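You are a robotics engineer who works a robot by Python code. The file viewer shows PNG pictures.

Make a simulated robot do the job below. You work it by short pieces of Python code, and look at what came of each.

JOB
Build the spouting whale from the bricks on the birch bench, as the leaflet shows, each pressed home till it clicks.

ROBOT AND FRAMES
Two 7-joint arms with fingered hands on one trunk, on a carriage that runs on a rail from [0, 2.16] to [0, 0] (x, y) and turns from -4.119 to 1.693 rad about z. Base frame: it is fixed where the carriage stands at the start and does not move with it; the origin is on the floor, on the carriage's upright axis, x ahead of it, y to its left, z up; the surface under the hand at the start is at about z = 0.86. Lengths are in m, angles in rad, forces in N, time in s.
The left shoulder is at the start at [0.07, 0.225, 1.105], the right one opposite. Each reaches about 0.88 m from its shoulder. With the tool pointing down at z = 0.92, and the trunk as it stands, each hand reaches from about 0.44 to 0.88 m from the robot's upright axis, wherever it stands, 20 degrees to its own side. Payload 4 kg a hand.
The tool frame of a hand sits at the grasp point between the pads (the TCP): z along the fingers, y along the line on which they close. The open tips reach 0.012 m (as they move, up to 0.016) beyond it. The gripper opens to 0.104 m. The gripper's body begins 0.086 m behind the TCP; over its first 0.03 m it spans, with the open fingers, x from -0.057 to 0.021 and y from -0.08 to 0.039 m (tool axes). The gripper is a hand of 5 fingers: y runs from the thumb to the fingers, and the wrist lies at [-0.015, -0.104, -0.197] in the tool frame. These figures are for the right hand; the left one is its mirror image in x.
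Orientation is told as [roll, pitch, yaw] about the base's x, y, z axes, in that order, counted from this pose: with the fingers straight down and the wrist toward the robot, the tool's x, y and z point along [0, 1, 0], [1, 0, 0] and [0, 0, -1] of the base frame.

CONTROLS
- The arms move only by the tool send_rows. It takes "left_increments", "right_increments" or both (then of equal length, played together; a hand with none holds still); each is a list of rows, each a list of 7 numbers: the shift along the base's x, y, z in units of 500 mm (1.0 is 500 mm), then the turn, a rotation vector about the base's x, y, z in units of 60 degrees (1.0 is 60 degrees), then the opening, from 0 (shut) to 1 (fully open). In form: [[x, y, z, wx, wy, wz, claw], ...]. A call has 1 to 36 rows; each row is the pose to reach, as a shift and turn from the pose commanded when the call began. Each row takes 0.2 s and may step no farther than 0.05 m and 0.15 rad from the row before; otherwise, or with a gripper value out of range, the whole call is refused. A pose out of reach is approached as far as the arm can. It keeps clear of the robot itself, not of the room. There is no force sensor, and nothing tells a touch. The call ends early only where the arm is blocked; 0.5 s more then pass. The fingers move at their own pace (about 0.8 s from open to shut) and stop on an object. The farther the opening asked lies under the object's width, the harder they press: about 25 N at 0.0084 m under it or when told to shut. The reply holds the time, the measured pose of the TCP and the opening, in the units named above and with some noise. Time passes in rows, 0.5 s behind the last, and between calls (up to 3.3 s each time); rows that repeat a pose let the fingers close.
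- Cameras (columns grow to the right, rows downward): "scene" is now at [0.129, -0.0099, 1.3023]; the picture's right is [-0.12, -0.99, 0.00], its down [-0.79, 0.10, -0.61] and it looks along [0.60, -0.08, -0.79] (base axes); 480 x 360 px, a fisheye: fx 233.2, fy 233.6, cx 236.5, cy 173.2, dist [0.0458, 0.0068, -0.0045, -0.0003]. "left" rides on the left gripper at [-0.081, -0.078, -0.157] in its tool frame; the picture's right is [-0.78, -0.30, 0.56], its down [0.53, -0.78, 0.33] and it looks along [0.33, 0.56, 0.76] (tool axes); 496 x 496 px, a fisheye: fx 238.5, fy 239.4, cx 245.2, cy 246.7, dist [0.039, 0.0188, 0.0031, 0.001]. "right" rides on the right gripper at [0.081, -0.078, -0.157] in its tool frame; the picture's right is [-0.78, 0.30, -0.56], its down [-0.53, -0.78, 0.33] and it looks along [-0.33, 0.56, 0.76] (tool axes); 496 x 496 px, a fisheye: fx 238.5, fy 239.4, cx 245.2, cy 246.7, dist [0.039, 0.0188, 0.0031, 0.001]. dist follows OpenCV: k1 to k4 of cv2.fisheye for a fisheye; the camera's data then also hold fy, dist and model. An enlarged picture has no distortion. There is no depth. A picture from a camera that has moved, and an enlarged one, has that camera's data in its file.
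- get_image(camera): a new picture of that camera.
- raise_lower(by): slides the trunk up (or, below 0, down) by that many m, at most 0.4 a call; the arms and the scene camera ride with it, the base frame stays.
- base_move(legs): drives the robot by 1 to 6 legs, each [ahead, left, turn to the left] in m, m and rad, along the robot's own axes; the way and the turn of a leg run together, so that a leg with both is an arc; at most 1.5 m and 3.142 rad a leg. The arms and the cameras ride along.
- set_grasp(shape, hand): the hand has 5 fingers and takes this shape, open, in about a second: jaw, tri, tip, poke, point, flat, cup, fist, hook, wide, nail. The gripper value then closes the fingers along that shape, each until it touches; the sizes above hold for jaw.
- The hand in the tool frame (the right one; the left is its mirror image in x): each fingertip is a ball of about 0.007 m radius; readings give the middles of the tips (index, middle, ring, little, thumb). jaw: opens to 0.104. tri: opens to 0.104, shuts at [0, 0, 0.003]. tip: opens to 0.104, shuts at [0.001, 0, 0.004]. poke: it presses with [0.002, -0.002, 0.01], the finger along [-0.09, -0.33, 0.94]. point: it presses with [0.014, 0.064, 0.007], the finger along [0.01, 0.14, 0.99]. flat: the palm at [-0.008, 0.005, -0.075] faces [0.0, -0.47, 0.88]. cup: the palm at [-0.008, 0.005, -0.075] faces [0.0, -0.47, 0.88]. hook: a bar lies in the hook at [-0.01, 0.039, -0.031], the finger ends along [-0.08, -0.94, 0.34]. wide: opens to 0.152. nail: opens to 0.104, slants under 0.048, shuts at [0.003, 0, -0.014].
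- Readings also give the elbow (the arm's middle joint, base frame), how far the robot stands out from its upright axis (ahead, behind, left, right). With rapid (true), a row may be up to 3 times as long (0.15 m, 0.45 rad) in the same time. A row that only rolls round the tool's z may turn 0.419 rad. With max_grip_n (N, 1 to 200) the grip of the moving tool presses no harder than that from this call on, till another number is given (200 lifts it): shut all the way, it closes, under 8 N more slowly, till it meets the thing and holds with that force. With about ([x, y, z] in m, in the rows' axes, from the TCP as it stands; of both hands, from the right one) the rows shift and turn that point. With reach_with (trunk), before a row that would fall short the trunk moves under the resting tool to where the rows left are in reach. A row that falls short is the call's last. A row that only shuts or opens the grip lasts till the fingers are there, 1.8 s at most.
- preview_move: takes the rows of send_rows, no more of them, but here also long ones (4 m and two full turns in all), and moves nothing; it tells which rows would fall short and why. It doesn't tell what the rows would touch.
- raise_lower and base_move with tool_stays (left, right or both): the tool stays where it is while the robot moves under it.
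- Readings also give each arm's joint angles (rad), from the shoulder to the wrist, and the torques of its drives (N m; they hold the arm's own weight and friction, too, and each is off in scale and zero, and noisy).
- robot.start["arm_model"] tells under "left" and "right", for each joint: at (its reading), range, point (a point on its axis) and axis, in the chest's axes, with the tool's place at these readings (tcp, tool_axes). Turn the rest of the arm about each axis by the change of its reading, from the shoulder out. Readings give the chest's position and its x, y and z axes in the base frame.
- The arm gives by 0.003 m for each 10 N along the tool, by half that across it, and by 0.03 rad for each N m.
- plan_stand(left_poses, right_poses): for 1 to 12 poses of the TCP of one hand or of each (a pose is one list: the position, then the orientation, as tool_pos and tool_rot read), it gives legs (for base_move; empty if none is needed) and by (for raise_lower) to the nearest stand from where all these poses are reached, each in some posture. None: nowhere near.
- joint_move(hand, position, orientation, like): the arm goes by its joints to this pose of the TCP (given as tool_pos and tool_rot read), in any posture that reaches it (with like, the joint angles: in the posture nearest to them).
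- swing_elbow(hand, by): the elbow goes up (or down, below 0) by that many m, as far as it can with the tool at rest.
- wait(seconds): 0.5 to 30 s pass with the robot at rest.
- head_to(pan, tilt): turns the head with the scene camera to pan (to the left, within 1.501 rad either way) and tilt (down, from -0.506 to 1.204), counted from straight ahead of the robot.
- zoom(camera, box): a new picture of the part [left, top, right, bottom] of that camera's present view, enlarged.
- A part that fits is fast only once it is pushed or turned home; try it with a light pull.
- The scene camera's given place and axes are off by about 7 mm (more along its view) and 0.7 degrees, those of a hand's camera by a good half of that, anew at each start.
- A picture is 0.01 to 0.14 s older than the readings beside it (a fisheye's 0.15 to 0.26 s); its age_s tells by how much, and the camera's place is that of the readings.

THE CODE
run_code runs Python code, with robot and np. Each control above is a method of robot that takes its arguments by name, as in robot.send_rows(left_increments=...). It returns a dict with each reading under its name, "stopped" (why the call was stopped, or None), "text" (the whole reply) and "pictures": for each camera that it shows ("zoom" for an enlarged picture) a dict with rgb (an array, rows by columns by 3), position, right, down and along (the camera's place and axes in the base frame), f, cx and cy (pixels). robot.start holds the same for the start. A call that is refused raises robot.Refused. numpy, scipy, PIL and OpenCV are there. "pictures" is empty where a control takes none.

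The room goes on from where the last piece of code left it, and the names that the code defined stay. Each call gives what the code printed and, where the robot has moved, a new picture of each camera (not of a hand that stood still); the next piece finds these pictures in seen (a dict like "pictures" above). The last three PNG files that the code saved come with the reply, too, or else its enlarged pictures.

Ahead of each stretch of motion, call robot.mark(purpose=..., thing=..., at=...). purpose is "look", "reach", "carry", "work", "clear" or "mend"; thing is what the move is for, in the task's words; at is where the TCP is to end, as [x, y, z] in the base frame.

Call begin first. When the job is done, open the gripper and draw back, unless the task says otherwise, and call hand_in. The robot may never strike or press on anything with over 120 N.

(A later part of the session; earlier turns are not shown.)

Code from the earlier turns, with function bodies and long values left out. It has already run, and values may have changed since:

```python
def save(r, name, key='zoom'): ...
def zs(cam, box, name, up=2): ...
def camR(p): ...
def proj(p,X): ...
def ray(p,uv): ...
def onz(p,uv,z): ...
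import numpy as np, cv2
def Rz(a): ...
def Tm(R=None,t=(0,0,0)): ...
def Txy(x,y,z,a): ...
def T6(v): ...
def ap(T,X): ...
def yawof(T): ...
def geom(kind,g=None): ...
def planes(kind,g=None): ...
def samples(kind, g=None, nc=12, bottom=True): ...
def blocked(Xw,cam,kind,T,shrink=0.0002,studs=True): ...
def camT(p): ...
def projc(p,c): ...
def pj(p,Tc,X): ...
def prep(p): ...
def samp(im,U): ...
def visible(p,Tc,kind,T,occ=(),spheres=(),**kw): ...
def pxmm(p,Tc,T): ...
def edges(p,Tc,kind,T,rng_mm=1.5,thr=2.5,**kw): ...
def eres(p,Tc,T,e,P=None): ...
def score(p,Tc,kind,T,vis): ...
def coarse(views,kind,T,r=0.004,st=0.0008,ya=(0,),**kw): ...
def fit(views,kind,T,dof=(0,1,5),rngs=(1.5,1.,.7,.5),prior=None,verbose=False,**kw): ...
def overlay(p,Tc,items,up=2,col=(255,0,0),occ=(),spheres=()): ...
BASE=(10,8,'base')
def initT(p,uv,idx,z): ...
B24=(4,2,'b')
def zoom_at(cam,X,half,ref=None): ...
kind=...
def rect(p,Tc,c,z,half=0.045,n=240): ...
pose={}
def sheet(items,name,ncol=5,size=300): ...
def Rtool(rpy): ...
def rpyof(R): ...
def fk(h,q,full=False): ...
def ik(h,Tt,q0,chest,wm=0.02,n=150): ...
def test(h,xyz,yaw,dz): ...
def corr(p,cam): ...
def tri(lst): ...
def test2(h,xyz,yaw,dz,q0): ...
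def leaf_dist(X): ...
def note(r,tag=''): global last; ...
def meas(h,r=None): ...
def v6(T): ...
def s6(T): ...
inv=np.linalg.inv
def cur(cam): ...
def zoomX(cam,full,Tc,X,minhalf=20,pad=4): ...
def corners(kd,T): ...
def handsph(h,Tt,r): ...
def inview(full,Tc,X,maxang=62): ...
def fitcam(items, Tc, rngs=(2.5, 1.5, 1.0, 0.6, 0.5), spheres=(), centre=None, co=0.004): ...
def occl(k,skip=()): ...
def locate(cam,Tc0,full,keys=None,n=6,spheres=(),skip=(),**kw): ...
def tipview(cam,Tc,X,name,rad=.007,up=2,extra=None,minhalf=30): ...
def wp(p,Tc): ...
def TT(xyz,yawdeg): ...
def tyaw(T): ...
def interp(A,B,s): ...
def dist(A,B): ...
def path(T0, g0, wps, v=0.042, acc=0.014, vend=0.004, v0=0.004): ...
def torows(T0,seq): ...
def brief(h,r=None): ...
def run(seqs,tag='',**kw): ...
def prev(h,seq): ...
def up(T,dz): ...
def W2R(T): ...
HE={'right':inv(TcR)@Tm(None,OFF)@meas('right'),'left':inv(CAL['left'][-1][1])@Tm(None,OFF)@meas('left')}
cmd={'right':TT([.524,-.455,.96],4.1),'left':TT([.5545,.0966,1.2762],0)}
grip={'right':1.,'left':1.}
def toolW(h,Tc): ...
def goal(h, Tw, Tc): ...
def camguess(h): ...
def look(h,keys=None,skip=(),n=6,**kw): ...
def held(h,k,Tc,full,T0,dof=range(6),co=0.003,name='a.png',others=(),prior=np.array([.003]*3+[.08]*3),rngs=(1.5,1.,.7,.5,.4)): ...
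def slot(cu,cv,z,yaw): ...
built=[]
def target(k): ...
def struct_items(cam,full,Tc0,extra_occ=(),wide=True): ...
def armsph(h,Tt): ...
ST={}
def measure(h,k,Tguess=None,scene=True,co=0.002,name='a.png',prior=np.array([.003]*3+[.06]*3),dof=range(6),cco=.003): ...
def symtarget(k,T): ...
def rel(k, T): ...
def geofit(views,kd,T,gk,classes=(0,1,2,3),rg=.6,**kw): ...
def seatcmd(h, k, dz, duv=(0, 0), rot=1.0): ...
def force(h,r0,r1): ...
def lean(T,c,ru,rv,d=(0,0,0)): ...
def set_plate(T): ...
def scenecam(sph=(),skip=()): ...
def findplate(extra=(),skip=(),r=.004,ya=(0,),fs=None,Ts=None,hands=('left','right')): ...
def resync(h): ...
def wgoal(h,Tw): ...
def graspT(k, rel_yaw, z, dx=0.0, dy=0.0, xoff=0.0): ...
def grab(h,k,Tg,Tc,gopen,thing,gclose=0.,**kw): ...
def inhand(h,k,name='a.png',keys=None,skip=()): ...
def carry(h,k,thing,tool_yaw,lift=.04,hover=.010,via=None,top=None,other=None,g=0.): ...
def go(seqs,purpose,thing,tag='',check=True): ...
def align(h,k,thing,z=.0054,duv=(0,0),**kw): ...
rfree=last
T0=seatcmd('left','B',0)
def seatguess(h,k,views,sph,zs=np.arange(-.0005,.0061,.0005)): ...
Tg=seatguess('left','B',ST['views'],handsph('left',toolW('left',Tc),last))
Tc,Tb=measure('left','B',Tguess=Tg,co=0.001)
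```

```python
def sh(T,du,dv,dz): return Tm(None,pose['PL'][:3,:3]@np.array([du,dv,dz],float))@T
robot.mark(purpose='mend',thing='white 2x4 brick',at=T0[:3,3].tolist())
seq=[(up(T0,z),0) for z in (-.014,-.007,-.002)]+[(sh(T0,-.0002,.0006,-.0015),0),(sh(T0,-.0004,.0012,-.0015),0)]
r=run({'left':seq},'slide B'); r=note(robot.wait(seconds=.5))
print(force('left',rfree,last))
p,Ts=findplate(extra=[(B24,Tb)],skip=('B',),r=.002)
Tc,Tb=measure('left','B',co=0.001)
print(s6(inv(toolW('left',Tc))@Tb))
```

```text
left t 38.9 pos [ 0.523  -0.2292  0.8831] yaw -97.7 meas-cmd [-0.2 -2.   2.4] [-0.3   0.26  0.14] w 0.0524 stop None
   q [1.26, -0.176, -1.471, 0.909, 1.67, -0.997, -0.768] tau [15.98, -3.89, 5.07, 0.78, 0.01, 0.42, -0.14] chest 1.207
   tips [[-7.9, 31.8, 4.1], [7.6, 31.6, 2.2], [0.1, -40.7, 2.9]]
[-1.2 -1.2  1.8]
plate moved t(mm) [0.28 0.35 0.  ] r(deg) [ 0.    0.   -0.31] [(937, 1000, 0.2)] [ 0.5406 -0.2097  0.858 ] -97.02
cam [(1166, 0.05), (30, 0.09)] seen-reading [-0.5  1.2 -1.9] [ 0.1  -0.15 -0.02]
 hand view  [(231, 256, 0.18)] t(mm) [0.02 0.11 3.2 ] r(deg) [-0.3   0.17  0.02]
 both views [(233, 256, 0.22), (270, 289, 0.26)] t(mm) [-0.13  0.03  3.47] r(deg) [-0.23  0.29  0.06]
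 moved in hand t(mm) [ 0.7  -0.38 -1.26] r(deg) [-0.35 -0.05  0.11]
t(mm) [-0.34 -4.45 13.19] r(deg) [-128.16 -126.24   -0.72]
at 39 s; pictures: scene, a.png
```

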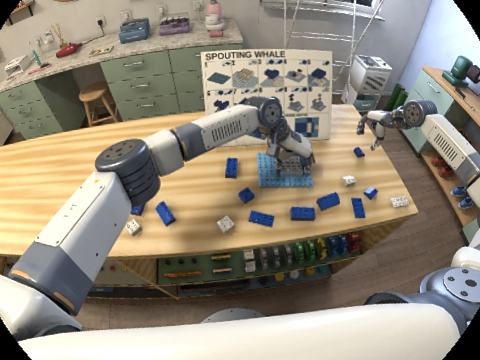

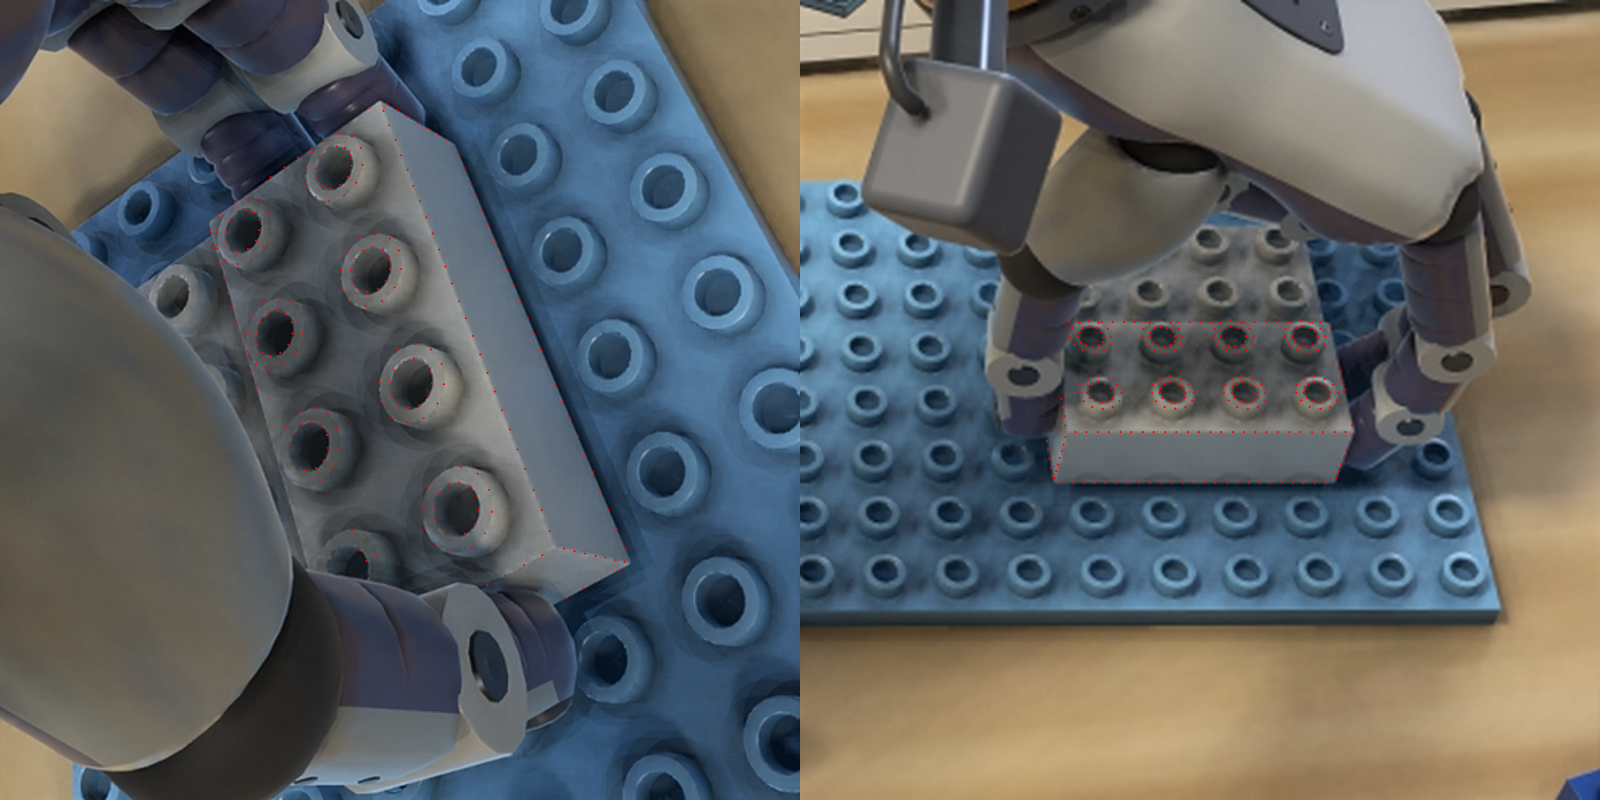

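```python
Tt=toolW('left',Tc); I=inv(Tt)@Tb
c0=cmd['left'].copy()
c1=up(c0,.0024+.0070)
robot.mark(purpose='mend',thing='white 2x4 brick',at=c1[:3,3].tolist())
r=run({'left':[(up(c0,.002),0),(up(c0,.002),.70),(c1,.70),(c1,0)]},'regrip B'); rfree=last
Tc,Tb=measure('left','B',Tguess=Tb,co=0.001)
print(s6(inv(toolW('left',Tc))@Tb))
```

```text
left t 41.9 pos [ 0.5246 -0.2271  0.8895] yaw -97.7 meas-cmd [ 1.4  0.1 -0.6] [-0.13  0.23  0.08] w 0.0534 stop None
   q [1.272, -0.171, -1.464, 0.922, 1.67, -1.009, -0.756] tau [18.2, -5.34, 5.97, 1.63, 0.51, 0.46, -0.1] chest 1.2071
   tips [[-9.3, 36.1, 4.8], [8.0, 36.3, 4.4], [0.1, -35.7, 2.6]]
cam [(1201, 0.05), (47, 0.08)] seen-reading [-2.1  3.3 -1. ] [ 0.07 -0.08 -0.31]
 hand view  [(252, 269, 0.17)] t(mm) [0.04 0.07 3.2 ] r(deg) [-0.35  0.24  0.04]
 both views [(252, 269, 0.24), (267, 282, 0.25)] t(mm) [-0.16 -0.05  3.52] r(deg) [-0.3   0.38  0.11]
 moved in hand t(mm) [ 4.21  0.49 -7.4 ] r(deg) [-0.01 -0.04  0.28]
t(mm) [ 0.18 -0.3  20.62] r(deg) [-128.49 -125.96   -0.69]
at 42 s; pictures: scene, left, a.png
```

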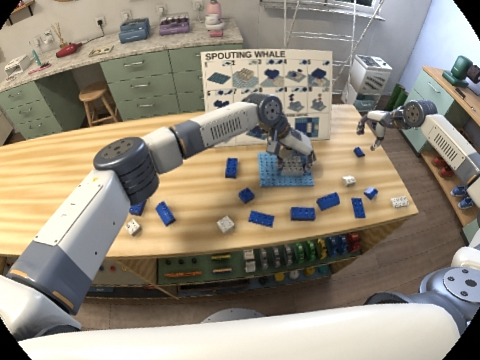

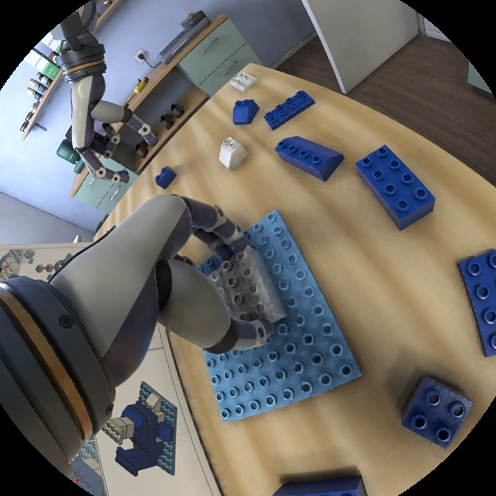

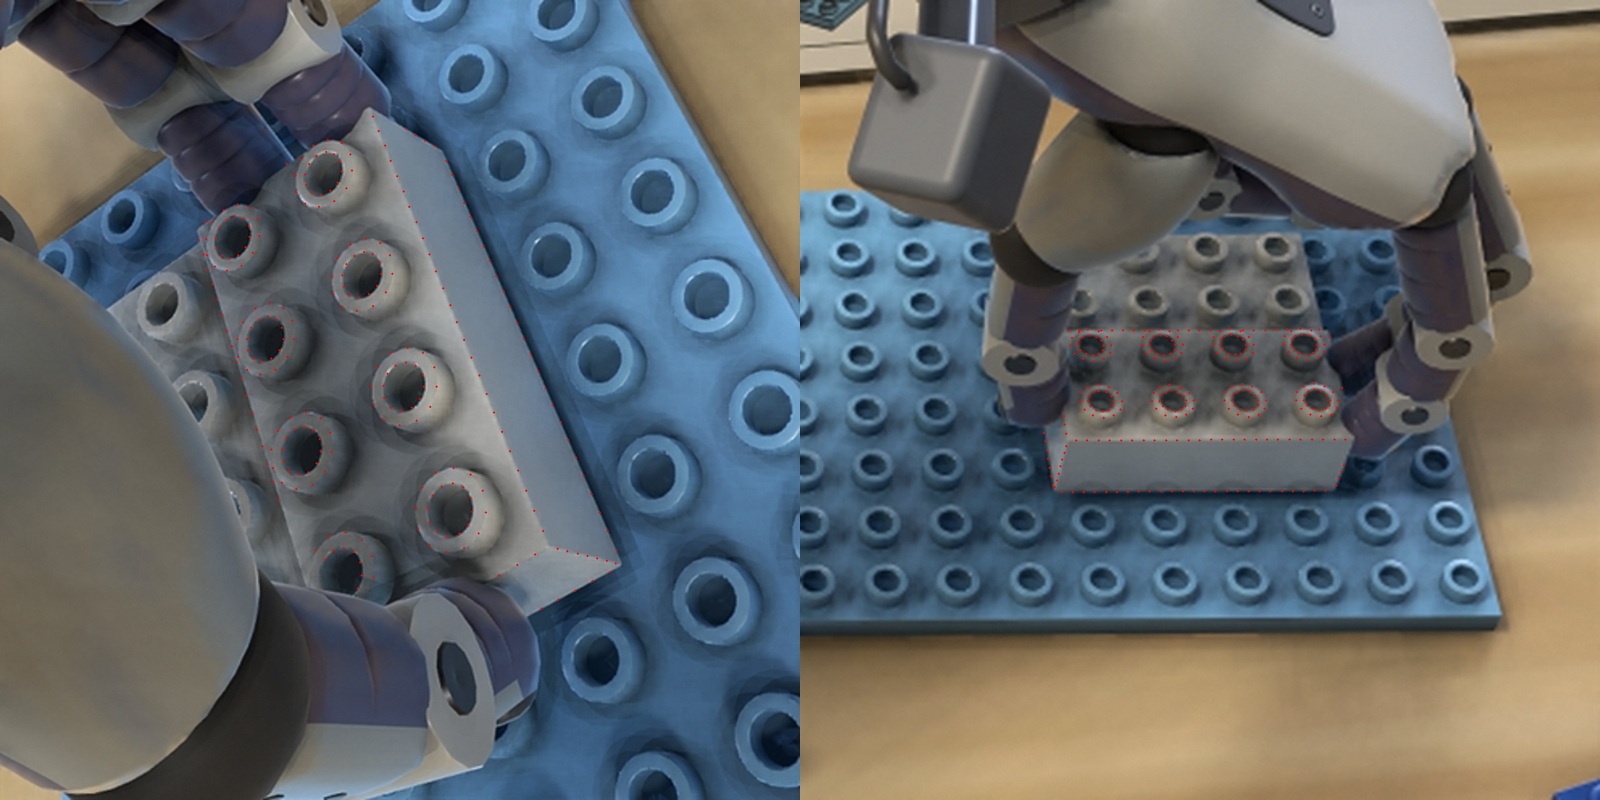

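```python
T0=up(cmd['left'],-.0033)
robot.mark(purpose='work',thing='white 2x4 brick',at=T0[:3,3].tolist())
r=run({'left':[(up(T0,z),0) for z in (0,-.005,-.010,-.015,-.020,-.023,-.023,-.023)]},'press B')
print(force('left',rfree,last))
Tc,Tb=measure('left','B',Tguess=up(symtarget('B',Tb),.0006),co=0.001)
print(s6(inv(toolW('left',Tc))@Tb))
```

```text
left t 43.7 pos [ 0.5226 -0.23    0.8808] yaw -97.7 meas-cmd [-0.6 -2.8 17. ] [-0.54 -0.23  0.14] w 0.0522 stop None
   q [1.25, -0.187, -1.461, 0.887, 1.66, -0.997, -0.784] tau [2.29, -1.53, -4.14, -1.96, -1.41, -0.88, -0.43] chest 1.2074
   tips [[-8.9, 34.2, 2.9], [8.8, 34.0, 3.0], [0.3, -38.3, 2.4]]
[-0.2  4.7 32.7]
cam [(1177, 0.05), (32, 0.13)] seen-reading [-0.4  4.4 -0.2] [ 0.18 -0.03  0.08]
 hand view  [(242, 261, 0.2)] t(mm) [ 0.32  0.35 -0.52] r(deg) [ 0.18 -0.13 -0.1 ]
 both views [(240, 261, 0.26), (273, 283, 0.34)] t(mm) [-0.01  0.03 -0.06] r(deg) [-0.07  0.07  0.01]
 moved in hand t(mm) [-1.73  0.07  4.39] r(deg) [-0.22 -0.07 -0.55]
t(mm) [ 0.24 -2.01 16.22] r(deg) [127.84 126.52   0.85]
at 44 s; pictures: scene, left, a.png
```

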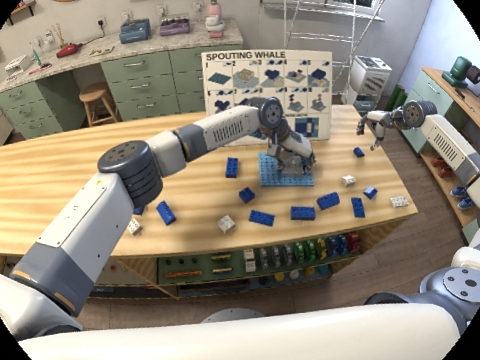

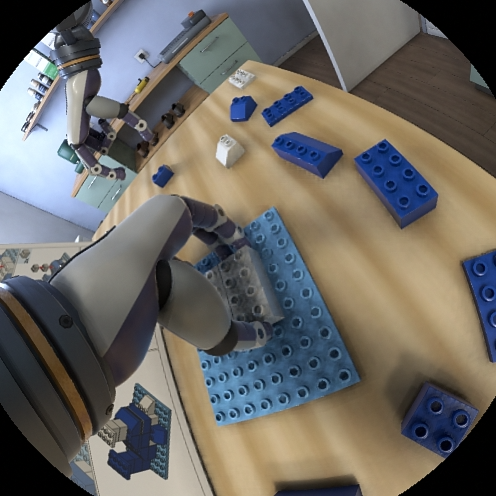

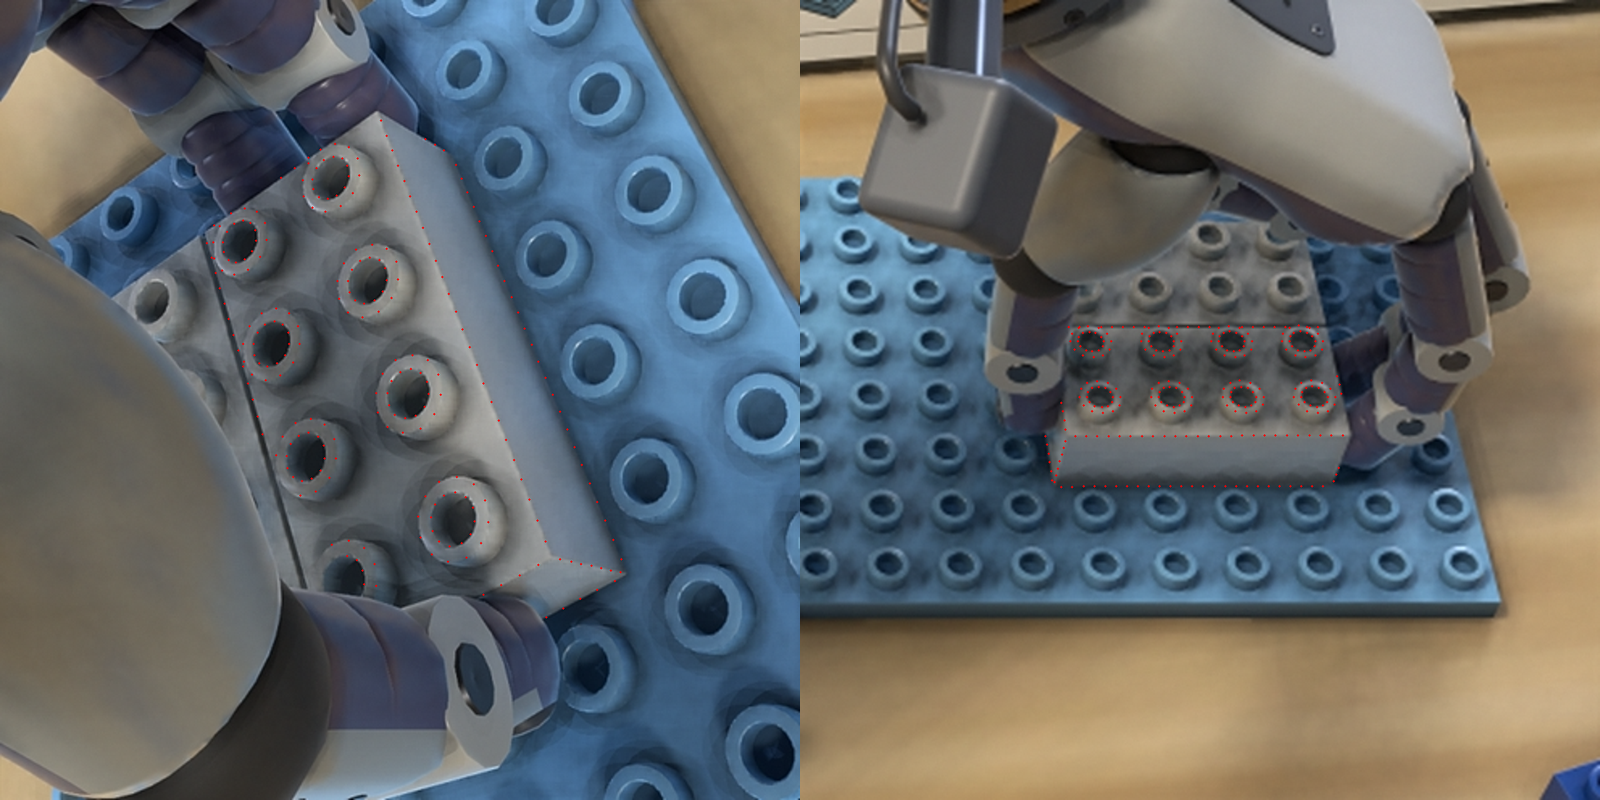

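```python
def pull(h,k,thing,extra=.0035,dof=range(6)):
    c0=cmd[h].copy(); give=meas(h)[2,3]-c0[2,3]; z0=give+.001; ST[h,'rest']=up(c0,z0)
    n=max(2,int(np.ceil(give/.007)))
    seq=[(up(c0,give*(i+1)/n),0) for i in range(n)]+[(up(c0,z0+extra),0)]*3
    robot.mark(purpose='work',thing=thing,at=seq[-1][0][:3,3].tolist())
    z1=meas(h)[2,3]; r=run({h:seq},'pull '+k); print(' rose',round((meas(h)[2,3]-z1)*1000,1),'force',force(h,rfree,last))
    return measure(h,k,Tguess=symtarget(k,ST[h,'Tb']),co=0.0005,dof=dof)
Tc,Tb=pull('left','B','white 2x4 brick')
```

```text
left t 45.0 pos [ 0.5235 -0.2274  0.8845] yaw -97.7 meas-cmd [ 0.3 -0.2 -0.8] [-0.19  0.18  0.14] w 0.0518 stop None
   q [1.255, -0.173, -1.454, 0.916, 1.651, -1.009, -0.761] tau [17.82, -6.12, 6.03, 2.44, 0.57, 0.49, 0.06] chest 1.2068
   tips [[-9.3, 35.0, 3.7], [9.1, 35.3, 3.5], [-0.7, -37.9, 2.4]]
 rose 3.7 force [0.6 0.7 0.3]
cam [(1170, 0.05), (57, 0.14)] seen-reading [-1.2  2.3 -2.6] [-0.25 -0.1   0.2 ]
 hand view  [(242, 265, 0.2)] t(mm) [ 0.36  0.33 -0.51] r(deg) [ 0.2  -0.1  -0.09]
 both views [(239, 265, 0.25), (273, 284, 0.28)] t(mm) [-0.02 -0.02  0.01] r(deg) [-0.05  0.14  0.04]
 moved in hand t(mm) [ 0.39  0.01 -1.22] r(deg) [ 0.35  0.19 -0.08]
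at 45 s; pictures: scene, a.png
```

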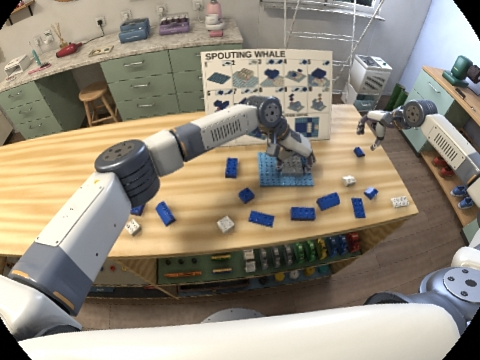

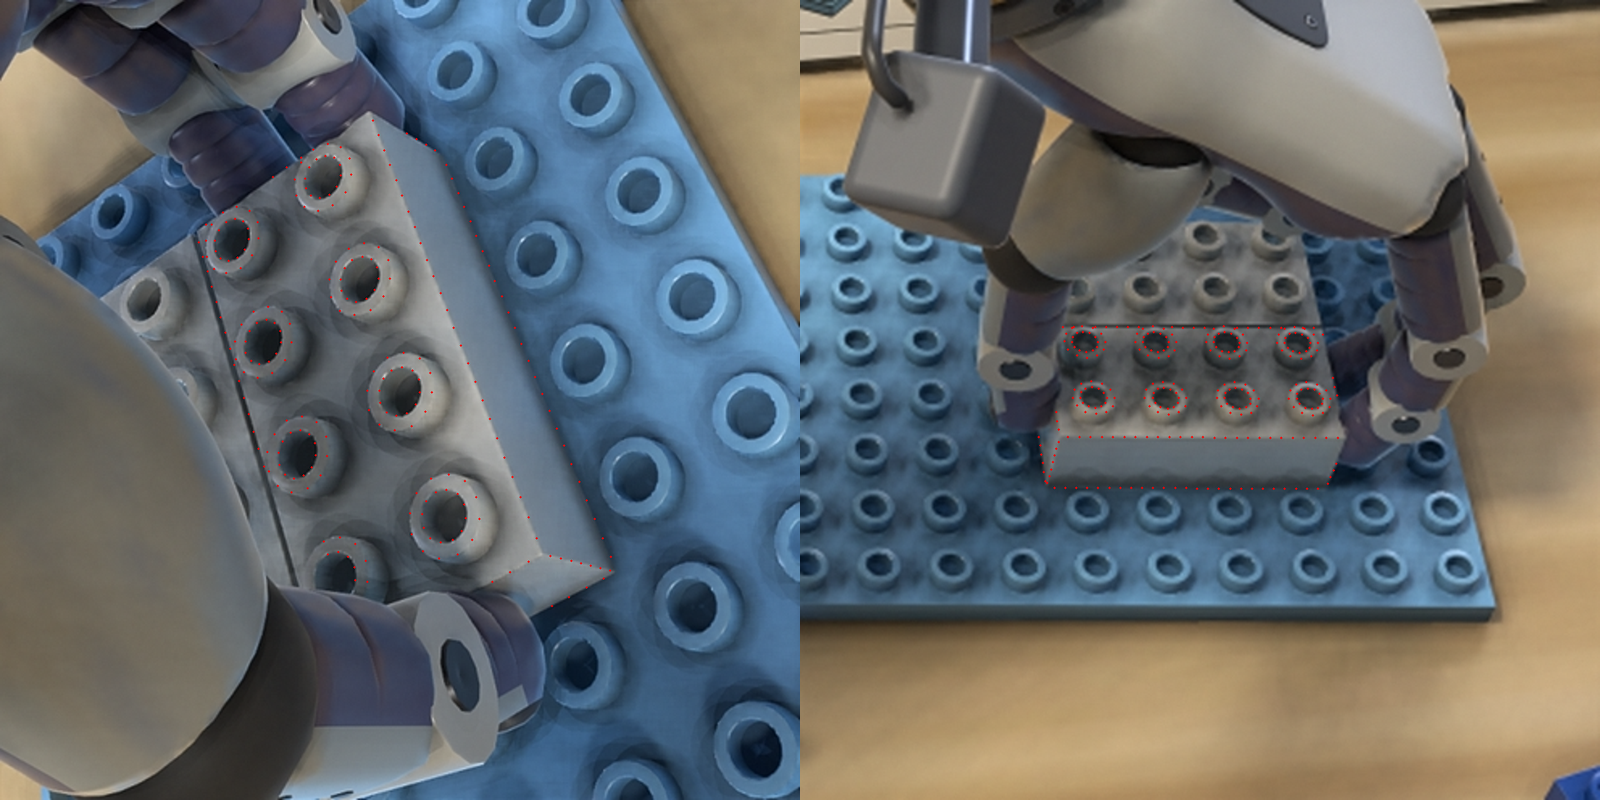

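```python
def release(h,k,thing,gopen,nxt=None,gnext=None,lift=.05,via=(),other=None,nthing=None,rest=None):
    built.append(k); pose[k]=symtarget(k,ST[h,'Tb'])
    c1=ST[h,'rest'] if rest is None else rest
    robot.mark(purpose='clear',thing=thing,at=up(c1,lift)[:3,3].tolist())
    r=run({h:([(c1,grip[h])] if dist(c1,cmd[h])>2e-4 else [])+[(c1,gopen)]},'release '+k)
    if nxt is not None: travel(h,nxt,gnext,lift,via,other,nthing)
def travel(h,nxt,gnext,lift=.05,via=(),other=None,nthing=None):
    g=grip[h]; w=([(up(cmd[h],lift),g,.03)] if lift else [])+[(x,(g+gnext)/2,.06) for x in via]+[(nxt,gnext,0)]
    s={h:path(cmd[h],g,w,vend=.002)}
    if other: s.update(other)
    go(s,'reach',nthing); note(robot.wait(seconds=.5))
def hoverT(h,k,rel_yaw,z=.925,dx=0,dy=0): return wgoal(h,TT([*ap(pose[k],[dx,dy,0])[0][:2],z],np.degrees(yawof(pose[k]))+rel_yaw))
def prelook(h,k,skip=(),name='a.png'):
    full=cur(h); Tc0=camguess(h); sph=handsph(h,Tc0@HE[h],last)
    ks=[j for j in pose if j!='PL' and j not in built and j not in skip and inview(full,Tc0,pose[j][:3,3],70)[0] and len(visible(full,Tc0,kind[j],pose[j],spheres=sph)[0])>90]
    ks.sort(key=lambda j:np.linalg.norm(pose[j][:3,3]-Tc0[:3,3])); keys=ks[:5]
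    if k not in keys: keys.append(k)
    if len(keys)<4 and inview(full,Tc0,pose['PL'][:3,3],70)[0]: keys.append('PL')
    Tc,full,items=look(h,keys=keys)
    p=items[k][0]; T,info,es=fit([(p,Tc)],kind[k],pose[k],spheres=sph,occ=occl(k)); print(' part',k,info,s6(inv(pose[k])@T)); pose[k]=T
    overlay(p,Tc,[(kind[k],T)],up=1).save(name)
    return Tc
def grab(h,k,Tg,Tc,gopen,thing,gclose=0.,**kw):
    Tcmd=goal(h,Tg,Tc); hgt=cmd[h][2,3]-Tcmd[2,3]
    seq=path(cmd[h],grip[h],[(up(Tcmd,min(.028,hgt*.6)),gopen,.012),(Tcmd,gopen,0)],acc=.012,vend=.002)
    robot.mark(purpose='reach',thing=thing,at=Tcmd[:3,3].tolist())
    r=run({h:seq+[(Tcmd,gclose)]},'grab '+k,**kw)
release('left','B','white 2x4 brick',.76,hoverT('left','J',0),.5,lift=.05,nthing='blue 2x2 brick')
p,Ts=findplate()
Tc=prelook('left','J')
```

```text
left t 46.5 pos [ 0.5235 -0.2272  0.8799] yaw -97.7 meas-cmd [ 0.3 -0.  -1.9] [-0.08  0.17  0.14] w 0.0783 stop None
   q [1.25, -0.176, -1.456, 0.909, 1.649, -1.007, -0.766] tau [17.1, -5.99, 6.56, 2.02, 0.58, 0.37, -0.11] chest 1.2068
   tips [[-9.3, 46.9, 3.5], [9.6, 47.2, 3.8], [0.1, -47.7, 2.8]]
left t 48.8 pos [ 0.4598 -0.0836  0.9256] yaw -61.1 meas-cmd [ 0.2 -0.6  0.6] [-0.32 -0.24  0.05] w 0.0522 stop None
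   q [1.363, 0.386, -1.6, 1.897, 1.025, -0.956, 0.565] tau [14.69, -1.92, 8.9, 1.1, -0.34, 0.56, -0.02] chest 1.2054
   tips [[-8.6, 32.7, 3.7], [9.1, 33.1, 3.9], [0.3, -34.3, 3.1]]
plate moved t(mm) [-0.27 -3.09  0.  ] r(deg) [ 0.    0.   -0.08] [(661, 1324, 0.52)] [ 0.5376 -0.2091  0.858 ] -97.1
cam {'K': (185, np.float64(0.08)), 'L': (309, np.float64(0.07)), 'J': (179, np.float64(0.05)), 'M': (315, np.float64(0.04)), 'N': (208, np.float64(0.06))}
  seen-reading [-1.2  1.4 -1.3] [-0.04 -0.02 -0.04]  seen-cmd [-0.8  0.6 -0.7]
 part J [(179, 182, 0.32)] t(mm) [-0.03  0.03  0.  ] r(deg) [ 0.    0.   -0.04]
at 49 s; pictures: scene, left, a.png
```

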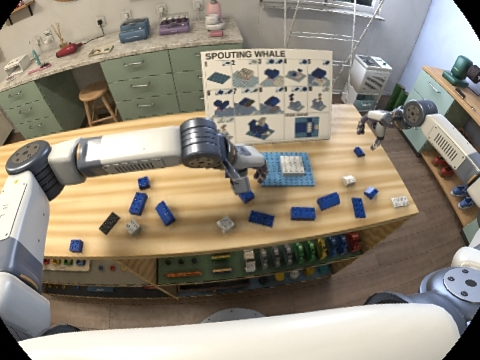

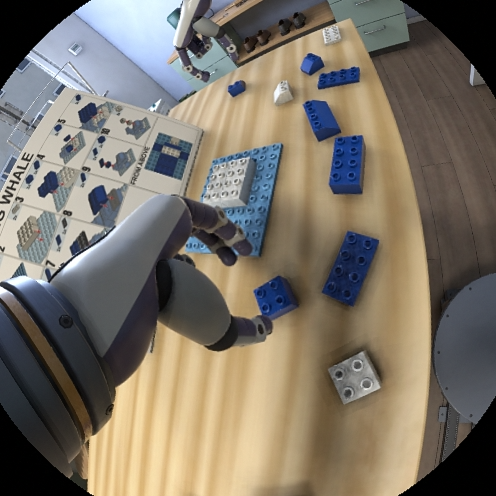

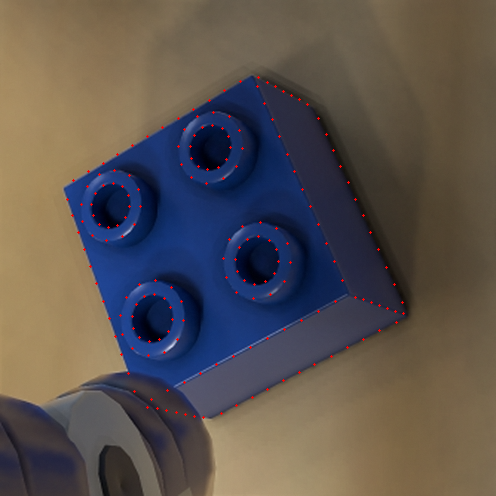

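```python
def armsph(h,Tt):
    sx=1 if h=='right' else -1
    w=ap(Tt,[sx*-.015,-.104,-.197])[0]; el=np.array(last[h+'_elbow']); shd=np.array(last['chest position'])+[.07,-sx*.225,0]
    S=[(w+(el-w)*s,.05) for s in np.linspace(.1,1,9)]+[(el+(shd-el)*s,.06) for s in np.linspace(0,1,8)]
    return S+handsph(h,Tt,last)+[(ap(Tt,[sx*.085,-.085,-.165])[0],.04),(w,.055),(ap(Tt,[sx*.03,-.1,-.19])[0],.04)]
pose_bad=pose['PL'].copy()
set_plate(Txy(.5406,-.2097,.858,np.radians(-97.0)))
p,Ts=findplate(r=.005,ya=(-1,0,1))
print(s6(inv(camT(cur('scene')))@Ts))
overlay(p,Ts,[(BASE,pose['PL'])]+[(kind[j],pose[j]) for j in built]).save('a.png')
```

```text
plate moved t(mm) [5.89 0.93 0.  ] r(deg) [ 0.    0.   -0.13] [(1336, 1367, 0.17)] [ 0.5408 -0.2157  0.858 ] -97.13
t(mm) [ 2.16 -5.99 -4.77] r(deg) [-0.35 -0.02  0.04]
at 49 s; pictures: a.png
```

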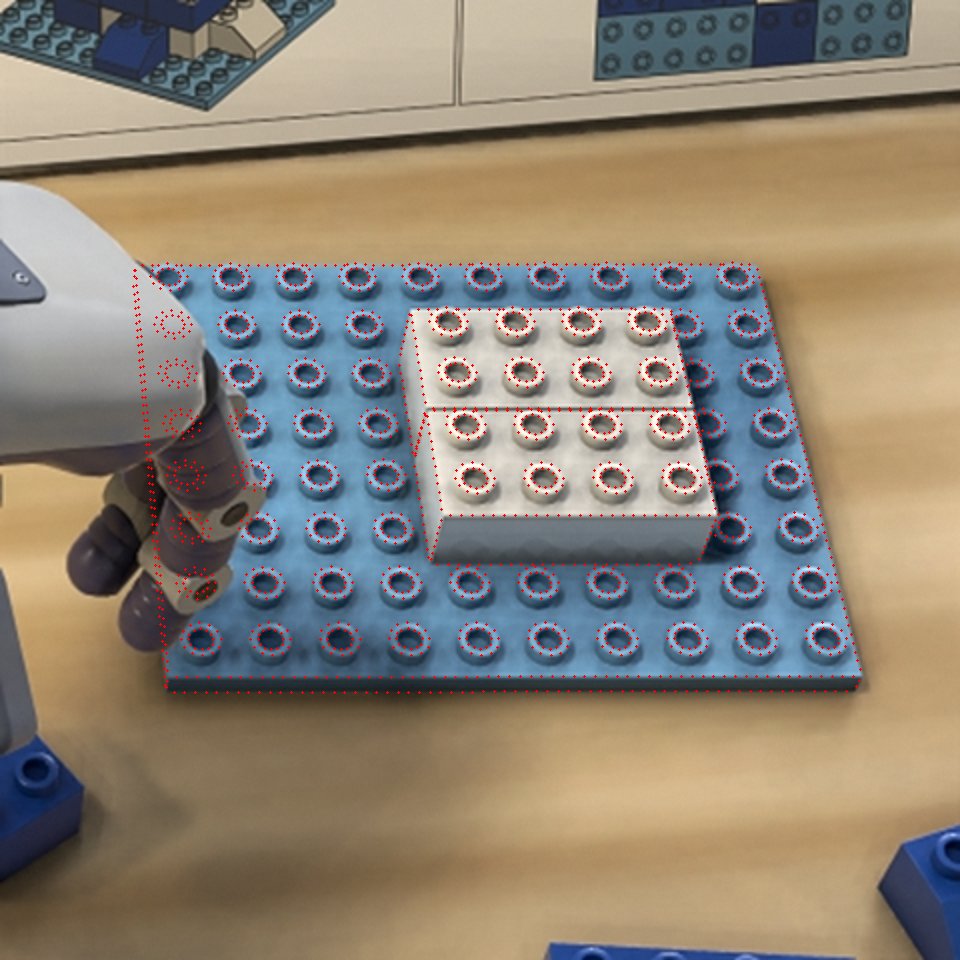

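```python
grab('left','J',graspT('J',0,.0205,xoff=.0002),Tc,.48,'blue 2x2 brick')
inhand('left','J')
```

```text
left t 52.1 pos [ 0.4605 -0.0822  0.8791] yaw -61.1 meas-cmd [ 0.6 -0.6 -0.1] [0.03 0.09 0.1 ] w 0.0229 stop None
   q [1.29, 0.375, -1.655, 1.841, 0.948, -0.895, 0.555] tau [13.99, -2.89, 7.88, 1.8, -0.2, 0.52, -0.15] chest 1.207
   tips [[-8.8, 19.2, 4.8], [7.5, 20.4, 3.8], [0.1, -20.7, 3.0]]
cam {'K': (185, np.float64(0.07)), 'L': (309, np.float64(0.04)), 'M': (312, np.float64(0.04)), 'PL': (810, np.float64(0.06)), 'N': (201, np.float64(0.08))}
  seen-reading [-0.8  1.9 -1.6] [ 0.02  0.06 -0.1 ]  seen-cmd [-0.2  1.3 -1.8]
held J [(140, 150, 0.3)] pos [ 0.4593 -0.0804  0.8584] rpy [ -0.02   1.34 -61.52]
 in tool t(mm) [-0.3   0.05 19.04] r(deg) [-126.46 -127.07   -0.82]  moved t(mm) [-0.52  0.29  0.44] r(deg) [-0.01  1.34 -0.3 ]
at 52 s; pictures: scene, left, a.png
```

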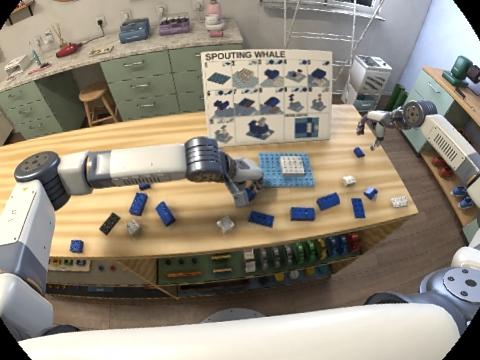

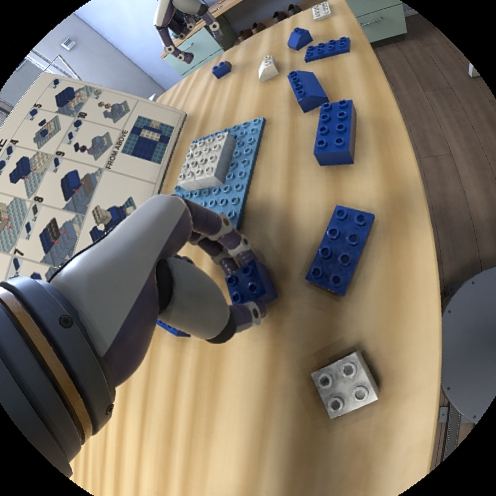

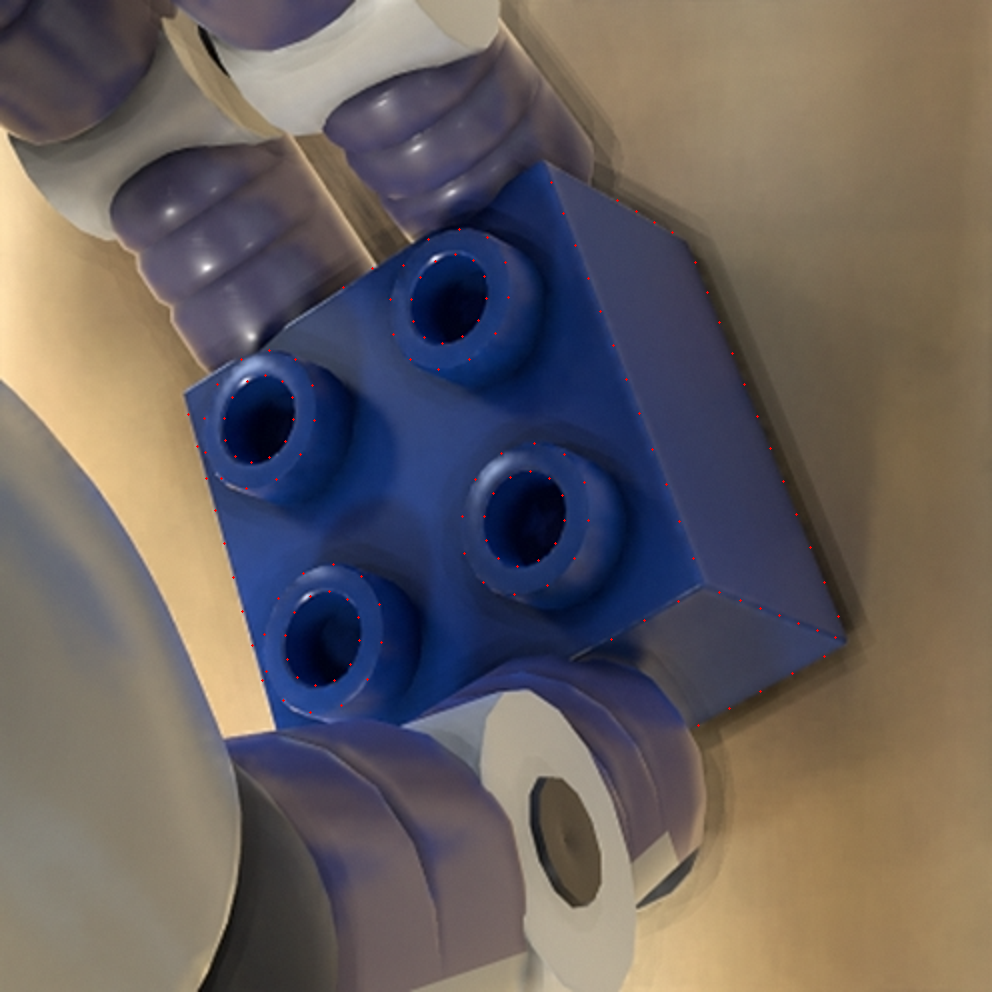

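```python
def carry2(h,k,thing,tool_yaw,**kw):
    global rfree
    other=kw.pop('other',None)
    seq=carry(h,k,thing,tool_yaw,**kw)[:-1]; s={h:seq}
    if other: s.update(other)
    go(s,'carry',thing,'carry '+k); rfree=note(robot.wait(seconds=.5))
Tb0=ST['left','Tb']
carry2('left','J','blue 2x2 brick',-7,lift=.035,hover=.008)
Tc,Tb=measure('left','J')
```

```text
hover [ 0.5487 -0.1538  0.8914] [-0.1 -0.9 -6.8]
left t 55.0 pos [ 0.5483 -0.1542  0.8904] yaw -6.6 meas-cmd [-0.4 -0.4 -1. ] [ 0.13 -0.16  0.2 ] w 0.0228 stop None
   q [1.26, -0.047, -1.569, 1.419, 0.607, -1.412, 1.417] tau [15.6, -4.71, 7.15, 1.53, -0.73, 0.06, -0.2] chest 1.2046
   tips [[-8.8, 19.2, 4.8], [7.5, 20.4, 3.8], [0.0, -20.7, 2.8]]
cam [(1413, 0.06), (266, 0.06), (294, 0.06)] seen-reading [-0.5  0.8 -1. ] [-0.07  0.07 -0.08]
 hand view  [(145, 153, 0.25)] t(mm) [ 1.68 -0.64  5.44] r(deg) [ 0.35 -0.18 -0.67]
 both views [(145, 153, 0.26), (10, 10, 0.95)] t(mm) [ 1.71 -0.67  5.49] r(deg) [ 0.35 -0.19 -0.67]
 moved in hand t(mm) [-0.43 -0.2  -0.01] r(deg) [-0.25 -0.27 -0.67]
at 56 s; pictures: scene, left, a.png
```

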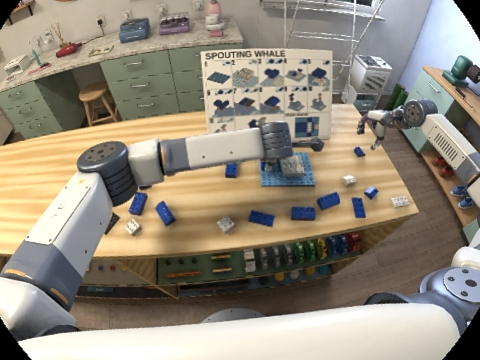

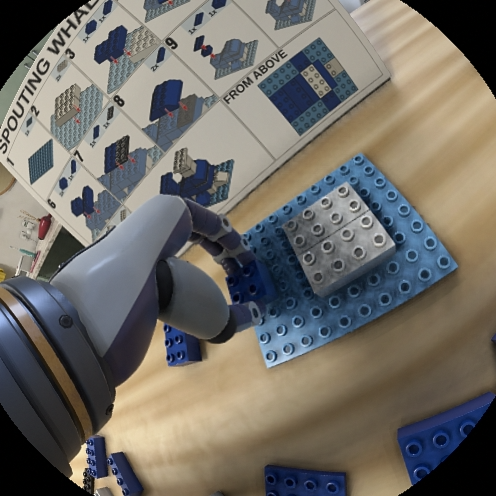

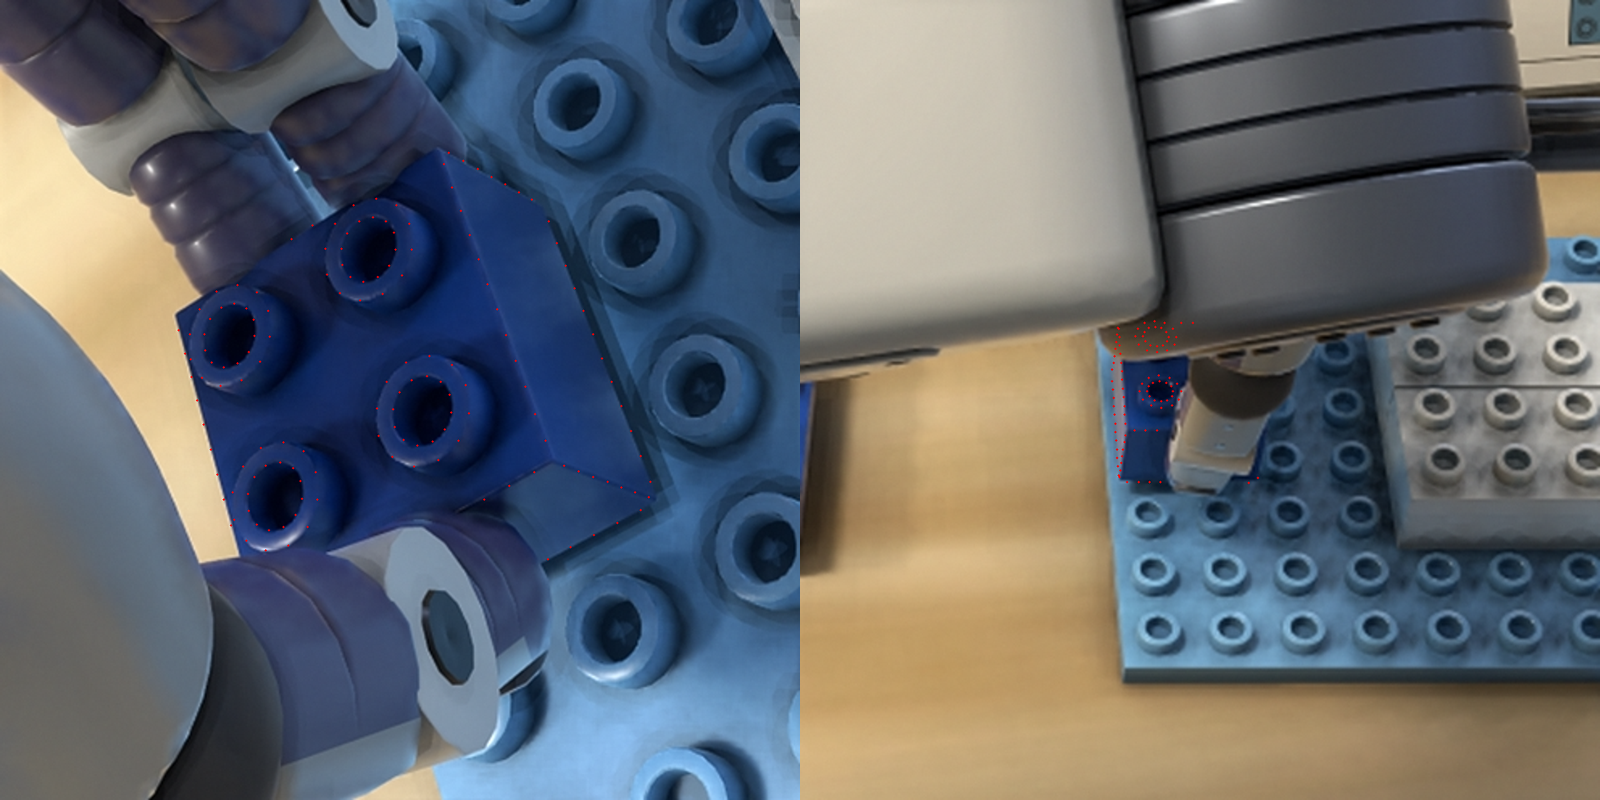

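```python
OFFC={'left':np.array([-.0008,.0010,-.0016]),'right':np.array([-.0006,.0017,-.0003])}
def wgoal(h,Tw): return Tm(None,-OFFC[h])@Tw
def touch(h,k,thing,duv=(0,0),z=.0012,zal=.0052,**kw):
    T0=seatcmd(h,k,0,duv,**kw); ST[h,'T0']=T0; z0=rel(k,ST[h,'Tb'])[2,3]; g=grip[h]
    robot.mark(purpose='work',thing=thing,at=T0[:3,3].tolist())
    zs=[max(zal,(z0+zal)/2) if z0>zal else z0,min(zal,z0)-.0003,(zal+z)/2,z]
    run({h:[(up(T0,x),g) for x in zs]},'touch '+k); note(robot.wait(seconds=.5)); print(' force',force(h,rfree,last))
    return measure(h,k,co=0.001)
Tc,Tb=touch('left','J','blue 2x2 brick')
```

```text
left t 56.5 pos [ 0.5514 -0.1536  0.8894] yaw -6.4 meas-cmd [ 1.7 -1.4  2.3] [-0.16 -0.01 -0.18] w 0.0233 stop None
   q [1.257, -0.047, -1.566, 1.408, 0.613, -1.41, 1.414] tau [14.02, -4.09, 6.57, 1.14, -0.52, -0.03, 0.01] chest 1.2047
   tips [[-8.0, 19.6, 4.2], [10.5, 19.0, 4.2], [-1.1, -19.8, 2.5]]
 force [-0.3  1.   2.3]
cam [(1432, 0.07), (266, 0.07), (299, 0.06)] seen-reading [-2.3  1.6 -2.4] [ 0.08  0.02 -0.13]
 hand view  [(148, 154, 0.24)] t(mm) [-0.02 -0.03  3.48] r(deg) [0.15 0.09 0.85]
 both views [(149, 154, 0.25), (11, 11, 0.86)] t(mm) [ 0.01 -0.05  3.53] r(deg) [0.14 0.09 0.86]
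 moved in hand t(mm) [-0.16  0.41  0.16] r(deg) [ 0.29 -0.22  1.18]
at 57 s; pictures: scene, a.png
```

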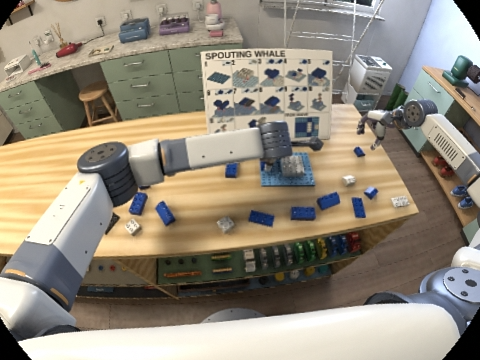

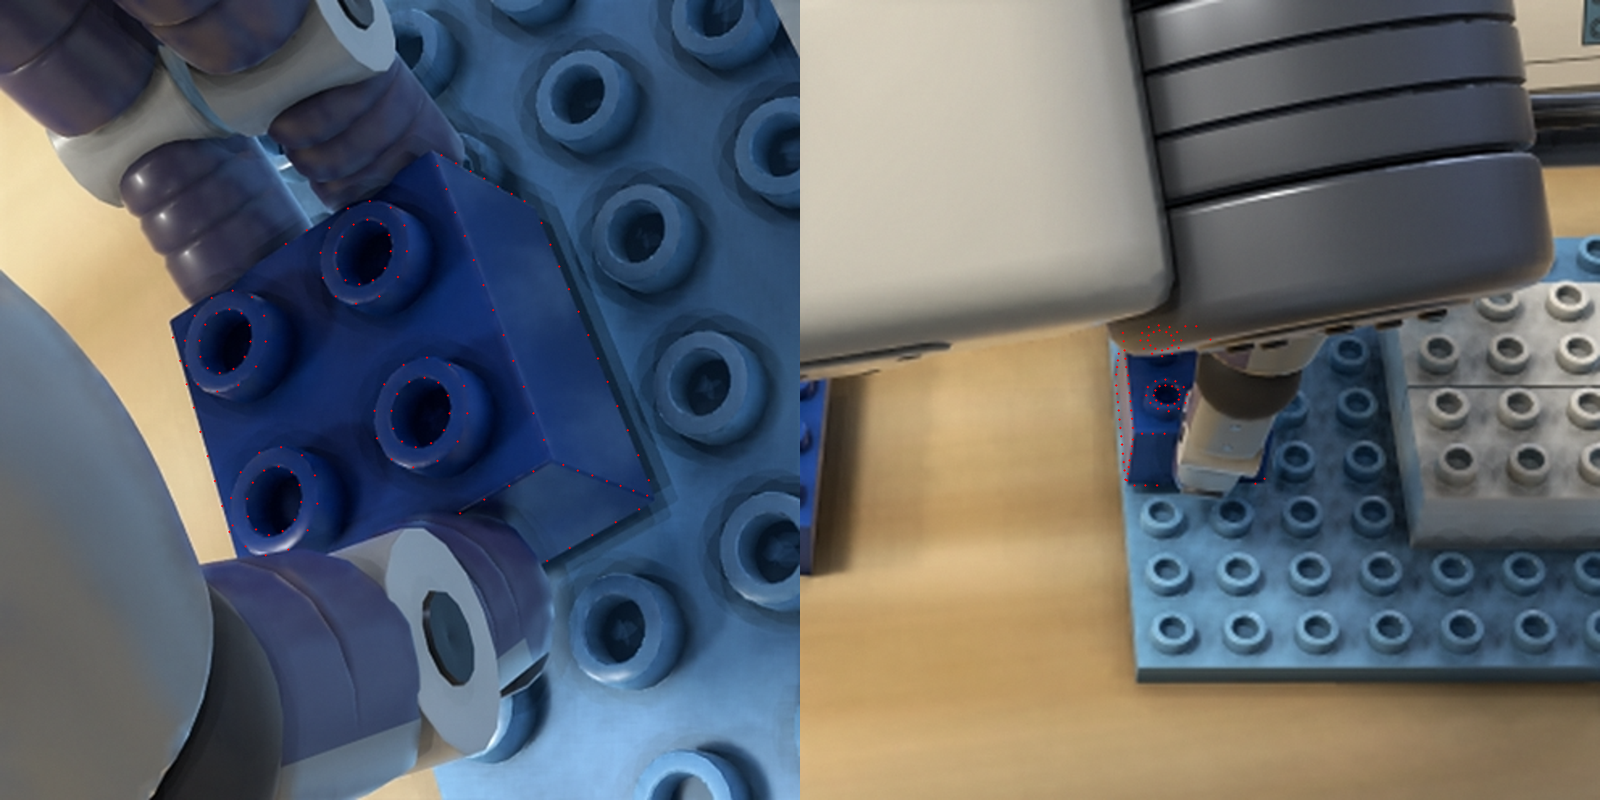

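```python
def press(h,k,thing,depth,fixyaw=True,**kw):
    T0=ST[h,'T0']; g=grip[h]; z0=cmd[h][2,3]-T0[2,3]; c=cmd[h].copy(); c[2,3]=T0[2,3]
    a=-v6(rel(k,ST[h,'Tb']))[5] if fixyaw else 0; C=Tm(None,c[:3,3]); c=C@Txy(0,0,0,a*.7)@inv(C)@c
    n=max(1,int(np.ceil((z0+depth)/.0048))); zs=list(np.linspace(z0,-depth,n+1)[1:])+[-depth]*2
    robot.mark(purpose='work',thing=thing,at=T0[:3,3].tolist())
    run({h:[(up(c,z),g) for z in zs]},'press '+k); print(' force',force(h,rfree,last))
    Tc,Tb=measure(h,k,Tguess=up(symtarget(k,ST[h,'Tb']),.0005),co=0.0005,**kw)
    print(' in tool',s6(inv(toolW(h,Tc))@Tb)); return Tc,Tb
Tc,Tb=press('left','J','blue 2x2 brick',.016)
```

```text
left t 58.3 pos [ 0.5512 -0.1531  0.8817] yaw -6.8 meas-cmd [ 1.5 -0.9 11.8] [-0.58 -0.65 -0.04] w 0.0238 stop None
   q [1.255, -0.045, -1.588, 1.4, 0.606, -1.377, 1.422] tau [5.36, -2.18, -1.1, -0.68, 1.71, -0.4, -0.27] chest 1.2055
   tips [[-8.9, 19.1, 3.9], [8.9, 19.2, 3.2], [0.7, -22.0, 2.8]]
 force [-0.1  1.7 23.4]
cam [(1405, 0.06), (262, 0.07), (295, 0.06)] seen-reading [-2.   0.7 -0.1] [ 0.04  0.04 -0.26]
 hand view  [(142, 149, 0.35)] t(mm) [-0.17  0.14 -0.52] r(deg) [0.04 0.07 0.2 ]
 both views [(142, 149, 0.36), (5, 5, 1.13)] t(mm) [-0.1   0.06 -0.41] r(deg) [0.01 0.04 0.23]
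 moved in hand t(mm) [-0.28  0.46  1.27] r(deg) [ 0.28  0.81 -0.05]
 in tool t(mm) [ 0.38 -0.79 17.61] r(deg) [-126.64 -126.24   -0.83]
at 58 s; pictures: scene, left, a.png
```

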